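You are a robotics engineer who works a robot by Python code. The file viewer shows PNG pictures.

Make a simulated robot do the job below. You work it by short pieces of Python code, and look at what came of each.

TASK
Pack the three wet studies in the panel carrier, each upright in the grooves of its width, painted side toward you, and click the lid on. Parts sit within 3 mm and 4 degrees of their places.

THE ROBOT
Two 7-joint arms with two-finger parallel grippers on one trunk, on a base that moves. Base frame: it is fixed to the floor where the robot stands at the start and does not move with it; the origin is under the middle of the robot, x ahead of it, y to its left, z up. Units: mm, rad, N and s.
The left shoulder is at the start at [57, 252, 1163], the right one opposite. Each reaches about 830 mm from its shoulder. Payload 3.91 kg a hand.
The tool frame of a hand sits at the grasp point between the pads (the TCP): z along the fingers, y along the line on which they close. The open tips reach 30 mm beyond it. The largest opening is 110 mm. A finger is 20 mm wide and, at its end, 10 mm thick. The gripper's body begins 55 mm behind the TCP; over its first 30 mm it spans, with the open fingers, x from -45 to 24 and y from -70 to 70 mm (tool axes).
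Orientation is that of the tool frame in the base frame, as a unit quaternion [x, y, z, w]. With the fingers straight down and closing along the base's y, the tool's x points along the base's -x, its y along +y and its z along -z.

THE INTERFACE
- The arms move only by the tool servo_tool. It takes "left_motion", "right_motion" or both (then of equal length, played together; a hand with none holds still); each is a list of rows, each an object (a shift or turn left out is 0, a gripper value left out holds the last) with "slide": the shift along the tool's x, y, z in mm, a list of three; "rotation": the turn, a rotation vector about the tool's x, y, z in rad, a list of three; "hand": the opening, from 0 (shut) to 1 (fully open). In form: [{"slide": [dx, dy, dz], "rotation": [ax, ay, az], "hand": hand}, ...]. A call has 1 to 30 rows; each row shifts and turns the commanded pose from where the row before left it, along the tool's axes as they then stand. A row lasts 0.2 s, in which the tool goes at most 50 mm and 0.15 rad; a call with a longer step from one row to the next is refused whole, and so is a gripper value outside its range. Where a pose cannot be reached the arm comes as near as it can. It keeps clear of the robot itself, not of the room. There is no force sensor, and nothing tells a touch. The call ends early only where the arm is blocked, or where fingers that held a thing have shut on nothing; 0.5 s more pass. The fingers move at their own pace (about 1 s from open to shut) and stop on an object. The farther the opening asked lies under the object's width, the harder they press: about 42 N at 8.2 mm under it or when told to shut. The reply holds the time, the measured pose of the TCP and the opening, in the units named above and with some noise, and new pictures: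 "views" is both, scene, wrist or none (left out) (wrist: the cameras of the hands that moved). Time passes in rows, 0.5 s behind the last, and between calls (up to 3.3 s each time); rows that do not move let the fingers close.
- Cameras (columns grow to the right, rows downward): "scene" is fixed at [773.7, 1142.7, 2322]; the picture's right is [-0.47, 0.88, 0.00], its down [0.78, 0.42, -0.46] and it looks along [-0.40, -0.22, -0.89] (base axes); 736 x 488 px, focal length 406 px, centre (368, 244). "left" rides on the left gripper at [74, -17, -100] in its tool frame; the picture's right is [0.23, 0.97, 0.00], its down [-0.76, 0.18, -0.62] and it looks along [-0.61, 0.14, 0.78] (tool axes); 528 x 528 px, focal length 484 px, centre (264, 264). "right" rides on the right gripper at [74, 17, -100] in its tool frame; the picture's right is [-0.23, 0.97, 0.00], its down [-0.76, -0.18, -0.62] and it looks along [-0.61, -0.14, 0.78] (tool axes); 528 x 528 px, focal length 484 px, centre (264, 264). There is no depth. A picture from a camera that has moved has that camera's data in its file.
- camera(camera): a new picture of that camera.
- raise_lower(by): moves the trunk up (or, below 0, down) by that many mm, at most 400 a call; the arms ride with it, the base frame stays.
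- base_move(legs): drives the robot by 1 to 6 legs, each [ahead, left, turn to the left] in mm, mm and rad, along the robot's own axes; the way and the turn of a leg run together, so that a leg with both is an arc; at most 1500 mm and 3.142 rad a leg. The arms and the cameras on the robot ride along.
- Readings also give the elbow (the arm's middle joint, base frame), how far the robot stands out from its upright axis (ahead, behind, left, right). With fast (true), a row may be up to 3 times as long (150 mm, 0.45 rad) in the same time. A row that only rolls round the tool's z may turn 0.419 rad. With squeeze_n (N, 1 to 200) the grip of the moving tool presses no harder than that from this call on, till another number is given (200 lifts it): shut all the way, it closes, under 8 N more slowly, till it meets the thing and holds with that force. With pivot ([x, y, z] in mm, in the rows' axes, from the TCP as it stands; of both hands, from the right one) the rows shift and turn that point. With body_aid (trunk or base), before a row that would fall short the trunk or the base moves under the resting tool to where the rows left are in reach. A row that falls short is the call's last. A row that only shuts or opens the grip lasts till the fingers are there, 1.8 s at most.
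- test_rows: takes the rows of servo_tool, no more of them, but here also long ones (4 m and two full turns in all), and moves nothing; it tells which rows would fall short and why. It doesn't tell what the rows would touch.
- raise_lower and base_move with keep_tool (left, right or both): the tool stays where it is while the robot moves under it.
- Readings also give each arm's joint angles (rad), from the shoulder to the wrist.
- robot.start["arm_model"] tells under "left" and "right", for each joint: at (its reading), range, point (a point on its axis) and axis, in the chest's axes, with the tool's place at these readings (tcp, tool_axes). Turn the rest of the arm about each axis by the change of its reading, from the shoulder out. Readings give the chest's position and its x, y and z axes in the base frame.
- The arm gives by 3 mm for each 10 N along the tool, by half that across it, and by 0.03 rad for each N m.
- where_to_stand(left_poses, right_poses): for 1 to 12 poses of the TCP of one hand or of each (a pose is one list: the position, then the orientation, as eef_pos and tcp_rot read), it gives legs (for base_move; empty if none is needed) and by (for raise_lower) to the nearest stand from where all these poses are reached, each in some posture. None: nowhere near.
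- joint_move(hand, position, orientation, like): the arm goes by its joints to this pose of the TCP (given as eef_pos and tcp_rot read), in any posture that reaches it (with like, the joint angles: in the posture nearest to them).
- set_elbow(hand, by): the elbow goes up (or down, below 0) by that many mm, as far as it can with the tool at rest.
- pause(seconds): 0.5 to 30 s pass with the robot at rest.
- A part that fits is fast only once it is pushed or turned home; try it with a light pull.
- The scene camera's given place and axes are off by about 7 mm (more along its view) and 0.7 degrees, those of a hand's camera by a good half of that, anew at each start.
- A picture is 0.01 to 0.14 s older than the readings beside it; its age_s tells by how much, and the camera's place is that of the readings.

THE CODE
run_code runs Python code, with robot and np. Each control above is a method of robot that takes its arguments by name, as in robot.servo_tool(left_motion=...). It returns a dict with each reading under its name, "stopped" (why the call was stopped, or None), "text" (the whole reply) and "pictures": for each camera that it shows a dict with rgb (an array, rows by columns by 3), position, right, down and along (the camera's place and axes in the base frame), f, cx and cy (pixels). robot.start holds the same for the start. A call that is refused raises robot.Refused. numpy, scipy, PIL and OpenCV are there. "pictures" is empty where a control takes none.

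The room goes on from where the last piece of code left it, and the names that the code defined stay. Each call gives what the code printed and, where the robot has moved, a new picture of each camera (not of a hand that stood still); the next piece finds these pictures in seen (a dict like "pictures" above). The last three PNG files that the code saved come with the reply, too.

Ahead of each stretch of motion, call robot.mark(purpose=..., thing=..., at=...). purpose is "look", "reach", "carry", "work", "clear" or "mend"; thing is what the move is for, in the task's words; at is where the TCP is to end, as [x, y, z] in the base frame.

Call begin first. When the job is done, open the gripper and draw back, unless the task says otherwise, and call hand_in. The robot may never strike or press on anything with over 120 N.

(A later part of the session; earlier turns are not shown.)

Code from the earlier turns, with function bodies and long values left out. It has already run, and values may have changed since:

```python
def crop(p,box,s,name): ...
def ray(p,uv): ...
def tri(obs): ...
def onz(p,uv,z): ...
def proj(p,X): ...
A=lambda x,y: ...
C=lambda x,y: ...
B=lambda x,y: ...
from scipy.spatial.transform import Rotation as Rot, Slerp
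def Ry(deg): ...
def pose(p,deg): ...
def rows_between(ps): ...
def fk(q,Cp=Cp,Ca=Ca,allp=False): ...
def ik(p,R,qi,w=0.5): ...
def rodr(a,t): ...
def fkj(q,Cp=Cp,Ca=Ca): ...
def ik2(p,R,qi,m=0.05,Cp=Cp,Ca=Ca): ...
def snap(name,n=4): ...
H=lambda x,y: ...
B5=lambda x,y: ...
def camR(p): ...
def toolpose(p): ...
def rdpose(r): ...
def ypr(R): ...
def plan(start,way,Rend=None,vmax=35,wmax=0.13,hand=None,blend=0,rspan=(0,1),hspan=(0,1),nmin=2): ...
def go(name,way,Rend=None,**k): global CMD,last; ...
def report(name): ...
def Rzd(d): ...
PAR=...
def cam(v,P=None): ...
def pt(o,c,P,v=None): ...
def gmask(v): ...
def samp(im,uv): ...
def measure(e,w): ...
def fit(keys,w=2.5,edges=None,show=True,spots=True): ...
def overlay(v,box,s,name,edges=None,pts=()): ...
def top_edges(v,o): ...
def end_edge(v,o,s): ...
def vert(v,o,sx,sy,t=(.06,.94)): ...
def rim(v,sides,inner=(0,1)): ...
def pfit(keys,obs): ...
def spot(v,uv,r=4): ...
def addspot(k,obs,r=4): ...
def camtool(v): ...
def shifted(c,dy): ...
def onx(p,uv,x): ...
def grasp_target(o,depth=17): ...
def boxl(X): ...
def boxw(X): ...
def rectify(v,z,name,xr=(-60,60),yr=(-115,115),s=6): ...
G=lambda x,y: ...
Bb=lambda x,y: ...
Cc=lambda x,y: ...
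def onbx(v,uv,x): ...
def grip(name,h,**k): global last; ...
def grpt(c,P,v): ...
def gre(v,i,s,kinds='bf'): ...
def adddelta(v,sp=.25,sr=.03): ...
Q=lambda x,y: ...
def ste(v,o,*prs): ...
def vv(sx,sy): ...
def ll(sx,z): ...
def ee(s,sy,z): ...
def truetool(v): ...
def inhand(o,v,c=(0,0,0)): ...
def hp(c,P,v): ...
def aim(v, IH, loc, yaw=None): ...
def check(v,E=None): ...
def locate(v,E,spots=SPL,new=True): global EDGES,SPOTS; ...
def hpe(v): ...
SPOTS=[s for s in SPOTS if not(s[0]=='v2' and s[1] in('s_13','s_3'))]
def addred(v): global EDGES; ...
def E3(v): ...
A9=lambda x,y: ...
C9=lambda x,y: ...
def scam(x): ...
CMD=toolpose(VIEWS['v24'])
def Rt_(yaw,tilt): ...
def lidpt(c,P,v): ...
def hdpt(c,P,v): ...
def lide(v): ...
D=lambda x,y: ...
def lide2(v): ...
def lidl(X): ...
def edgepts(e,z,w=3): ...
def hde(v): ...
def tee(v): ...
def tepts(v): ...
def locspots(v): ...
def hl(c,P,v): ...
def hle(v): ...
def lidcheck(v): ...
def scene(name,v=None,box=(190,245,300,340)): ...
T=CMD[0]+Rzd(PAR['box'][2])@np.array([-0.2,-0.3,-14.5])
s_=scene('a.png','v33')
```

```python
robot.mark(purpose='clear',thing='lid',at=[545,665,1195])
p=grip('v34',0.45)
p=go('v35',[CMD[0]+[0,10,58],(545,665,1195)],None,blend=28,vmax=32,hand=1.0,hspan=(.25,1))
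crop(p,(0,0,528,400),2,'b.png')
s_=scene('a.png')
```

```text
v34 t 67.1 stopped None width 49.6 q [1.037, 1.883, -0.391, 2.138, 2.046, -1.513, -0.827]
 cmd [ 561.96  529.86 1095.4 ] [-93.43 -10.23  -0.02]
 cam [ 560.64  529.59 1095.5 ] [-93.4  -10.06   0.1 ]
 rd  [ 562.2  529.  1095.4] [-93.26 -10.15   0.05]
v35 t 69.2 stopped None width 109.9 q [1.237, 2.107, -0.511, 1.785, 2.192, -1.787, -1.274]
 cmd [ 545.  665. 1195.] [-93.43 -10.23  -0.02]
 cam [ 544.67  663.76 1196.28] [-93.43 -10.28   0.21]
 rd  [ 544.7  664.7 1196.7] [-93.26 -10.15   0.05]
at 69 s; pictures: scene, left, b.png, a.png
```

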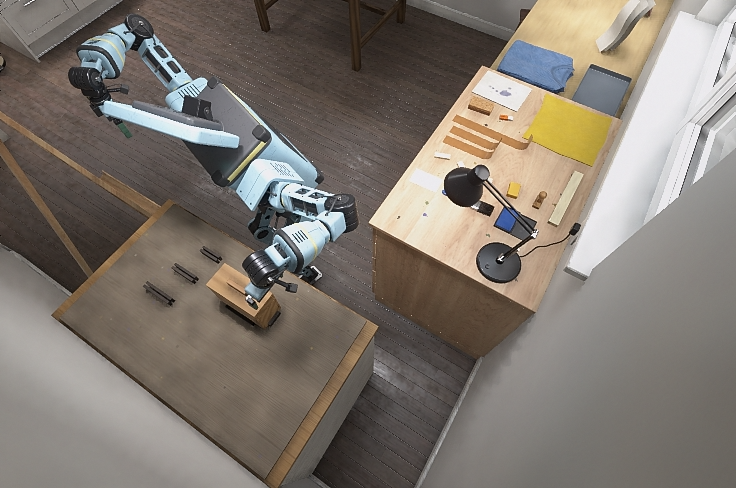

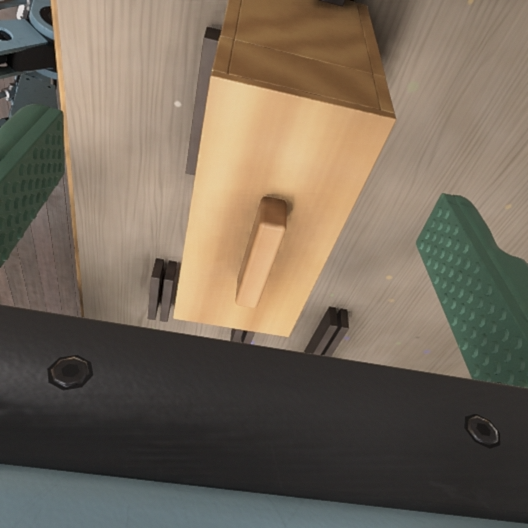

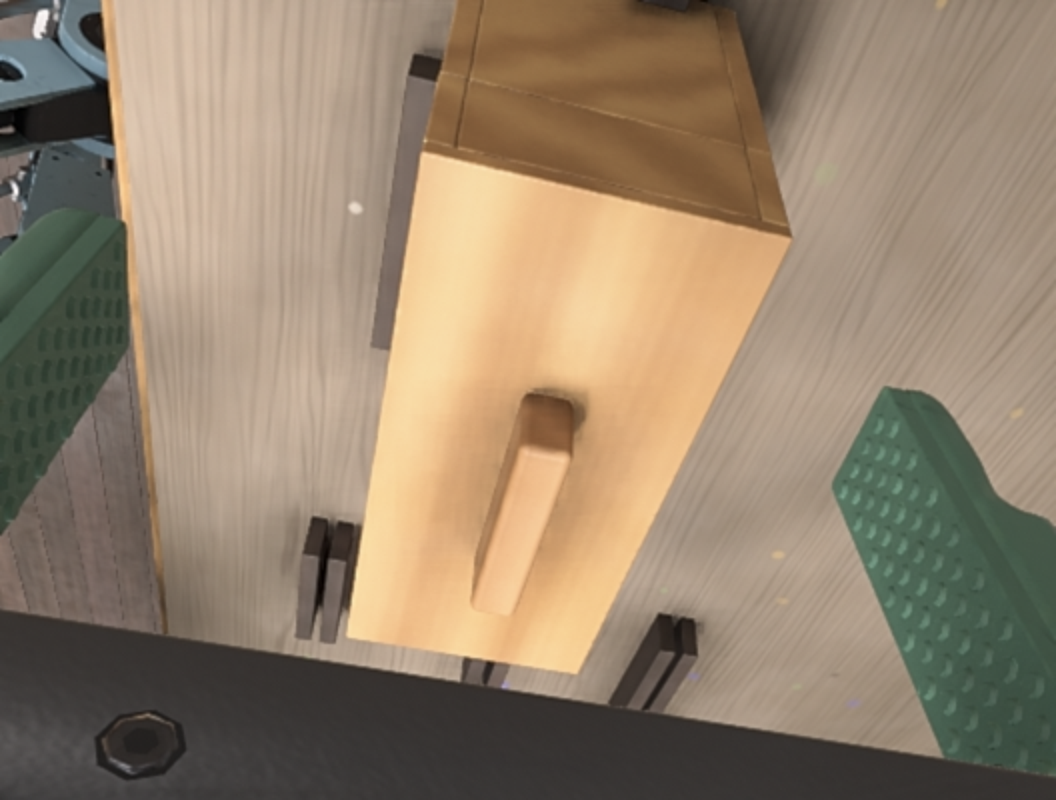

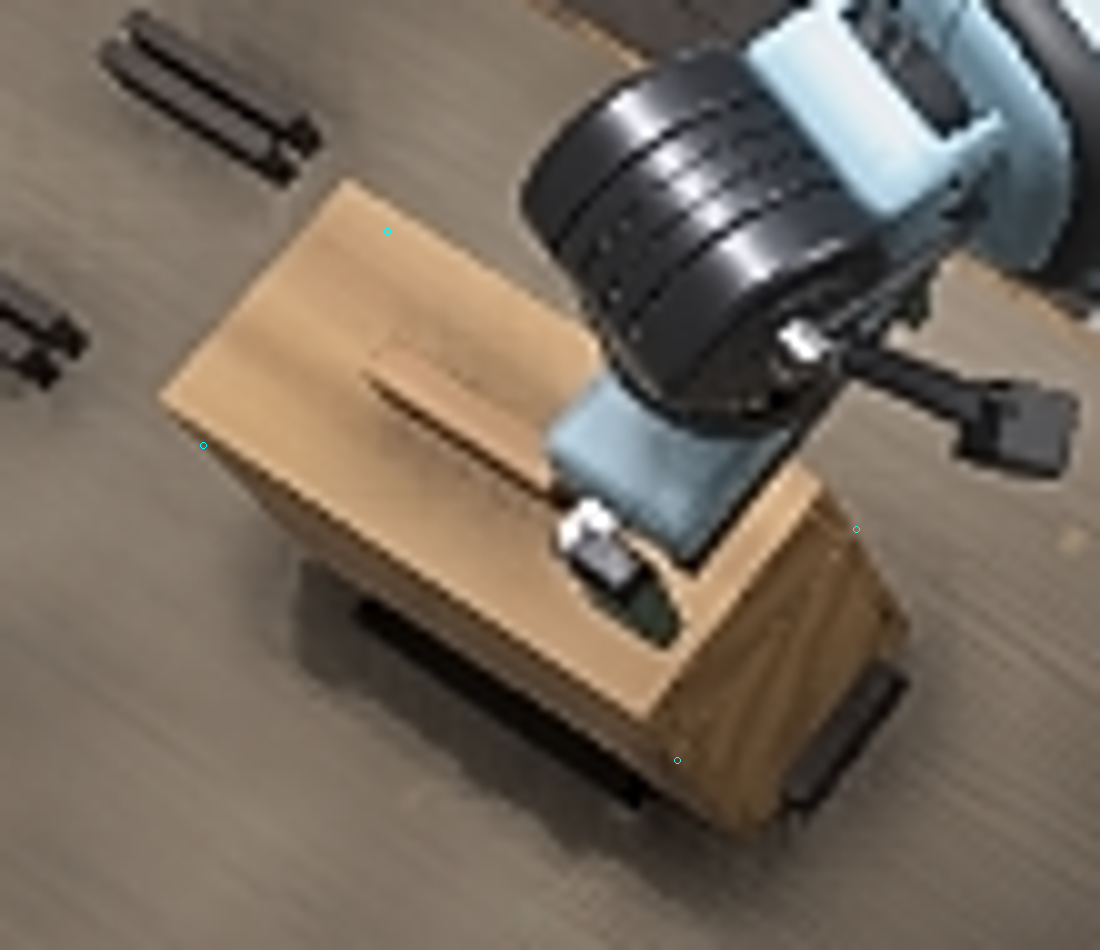

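Request:
hand_in()

```text
Handed in.
```

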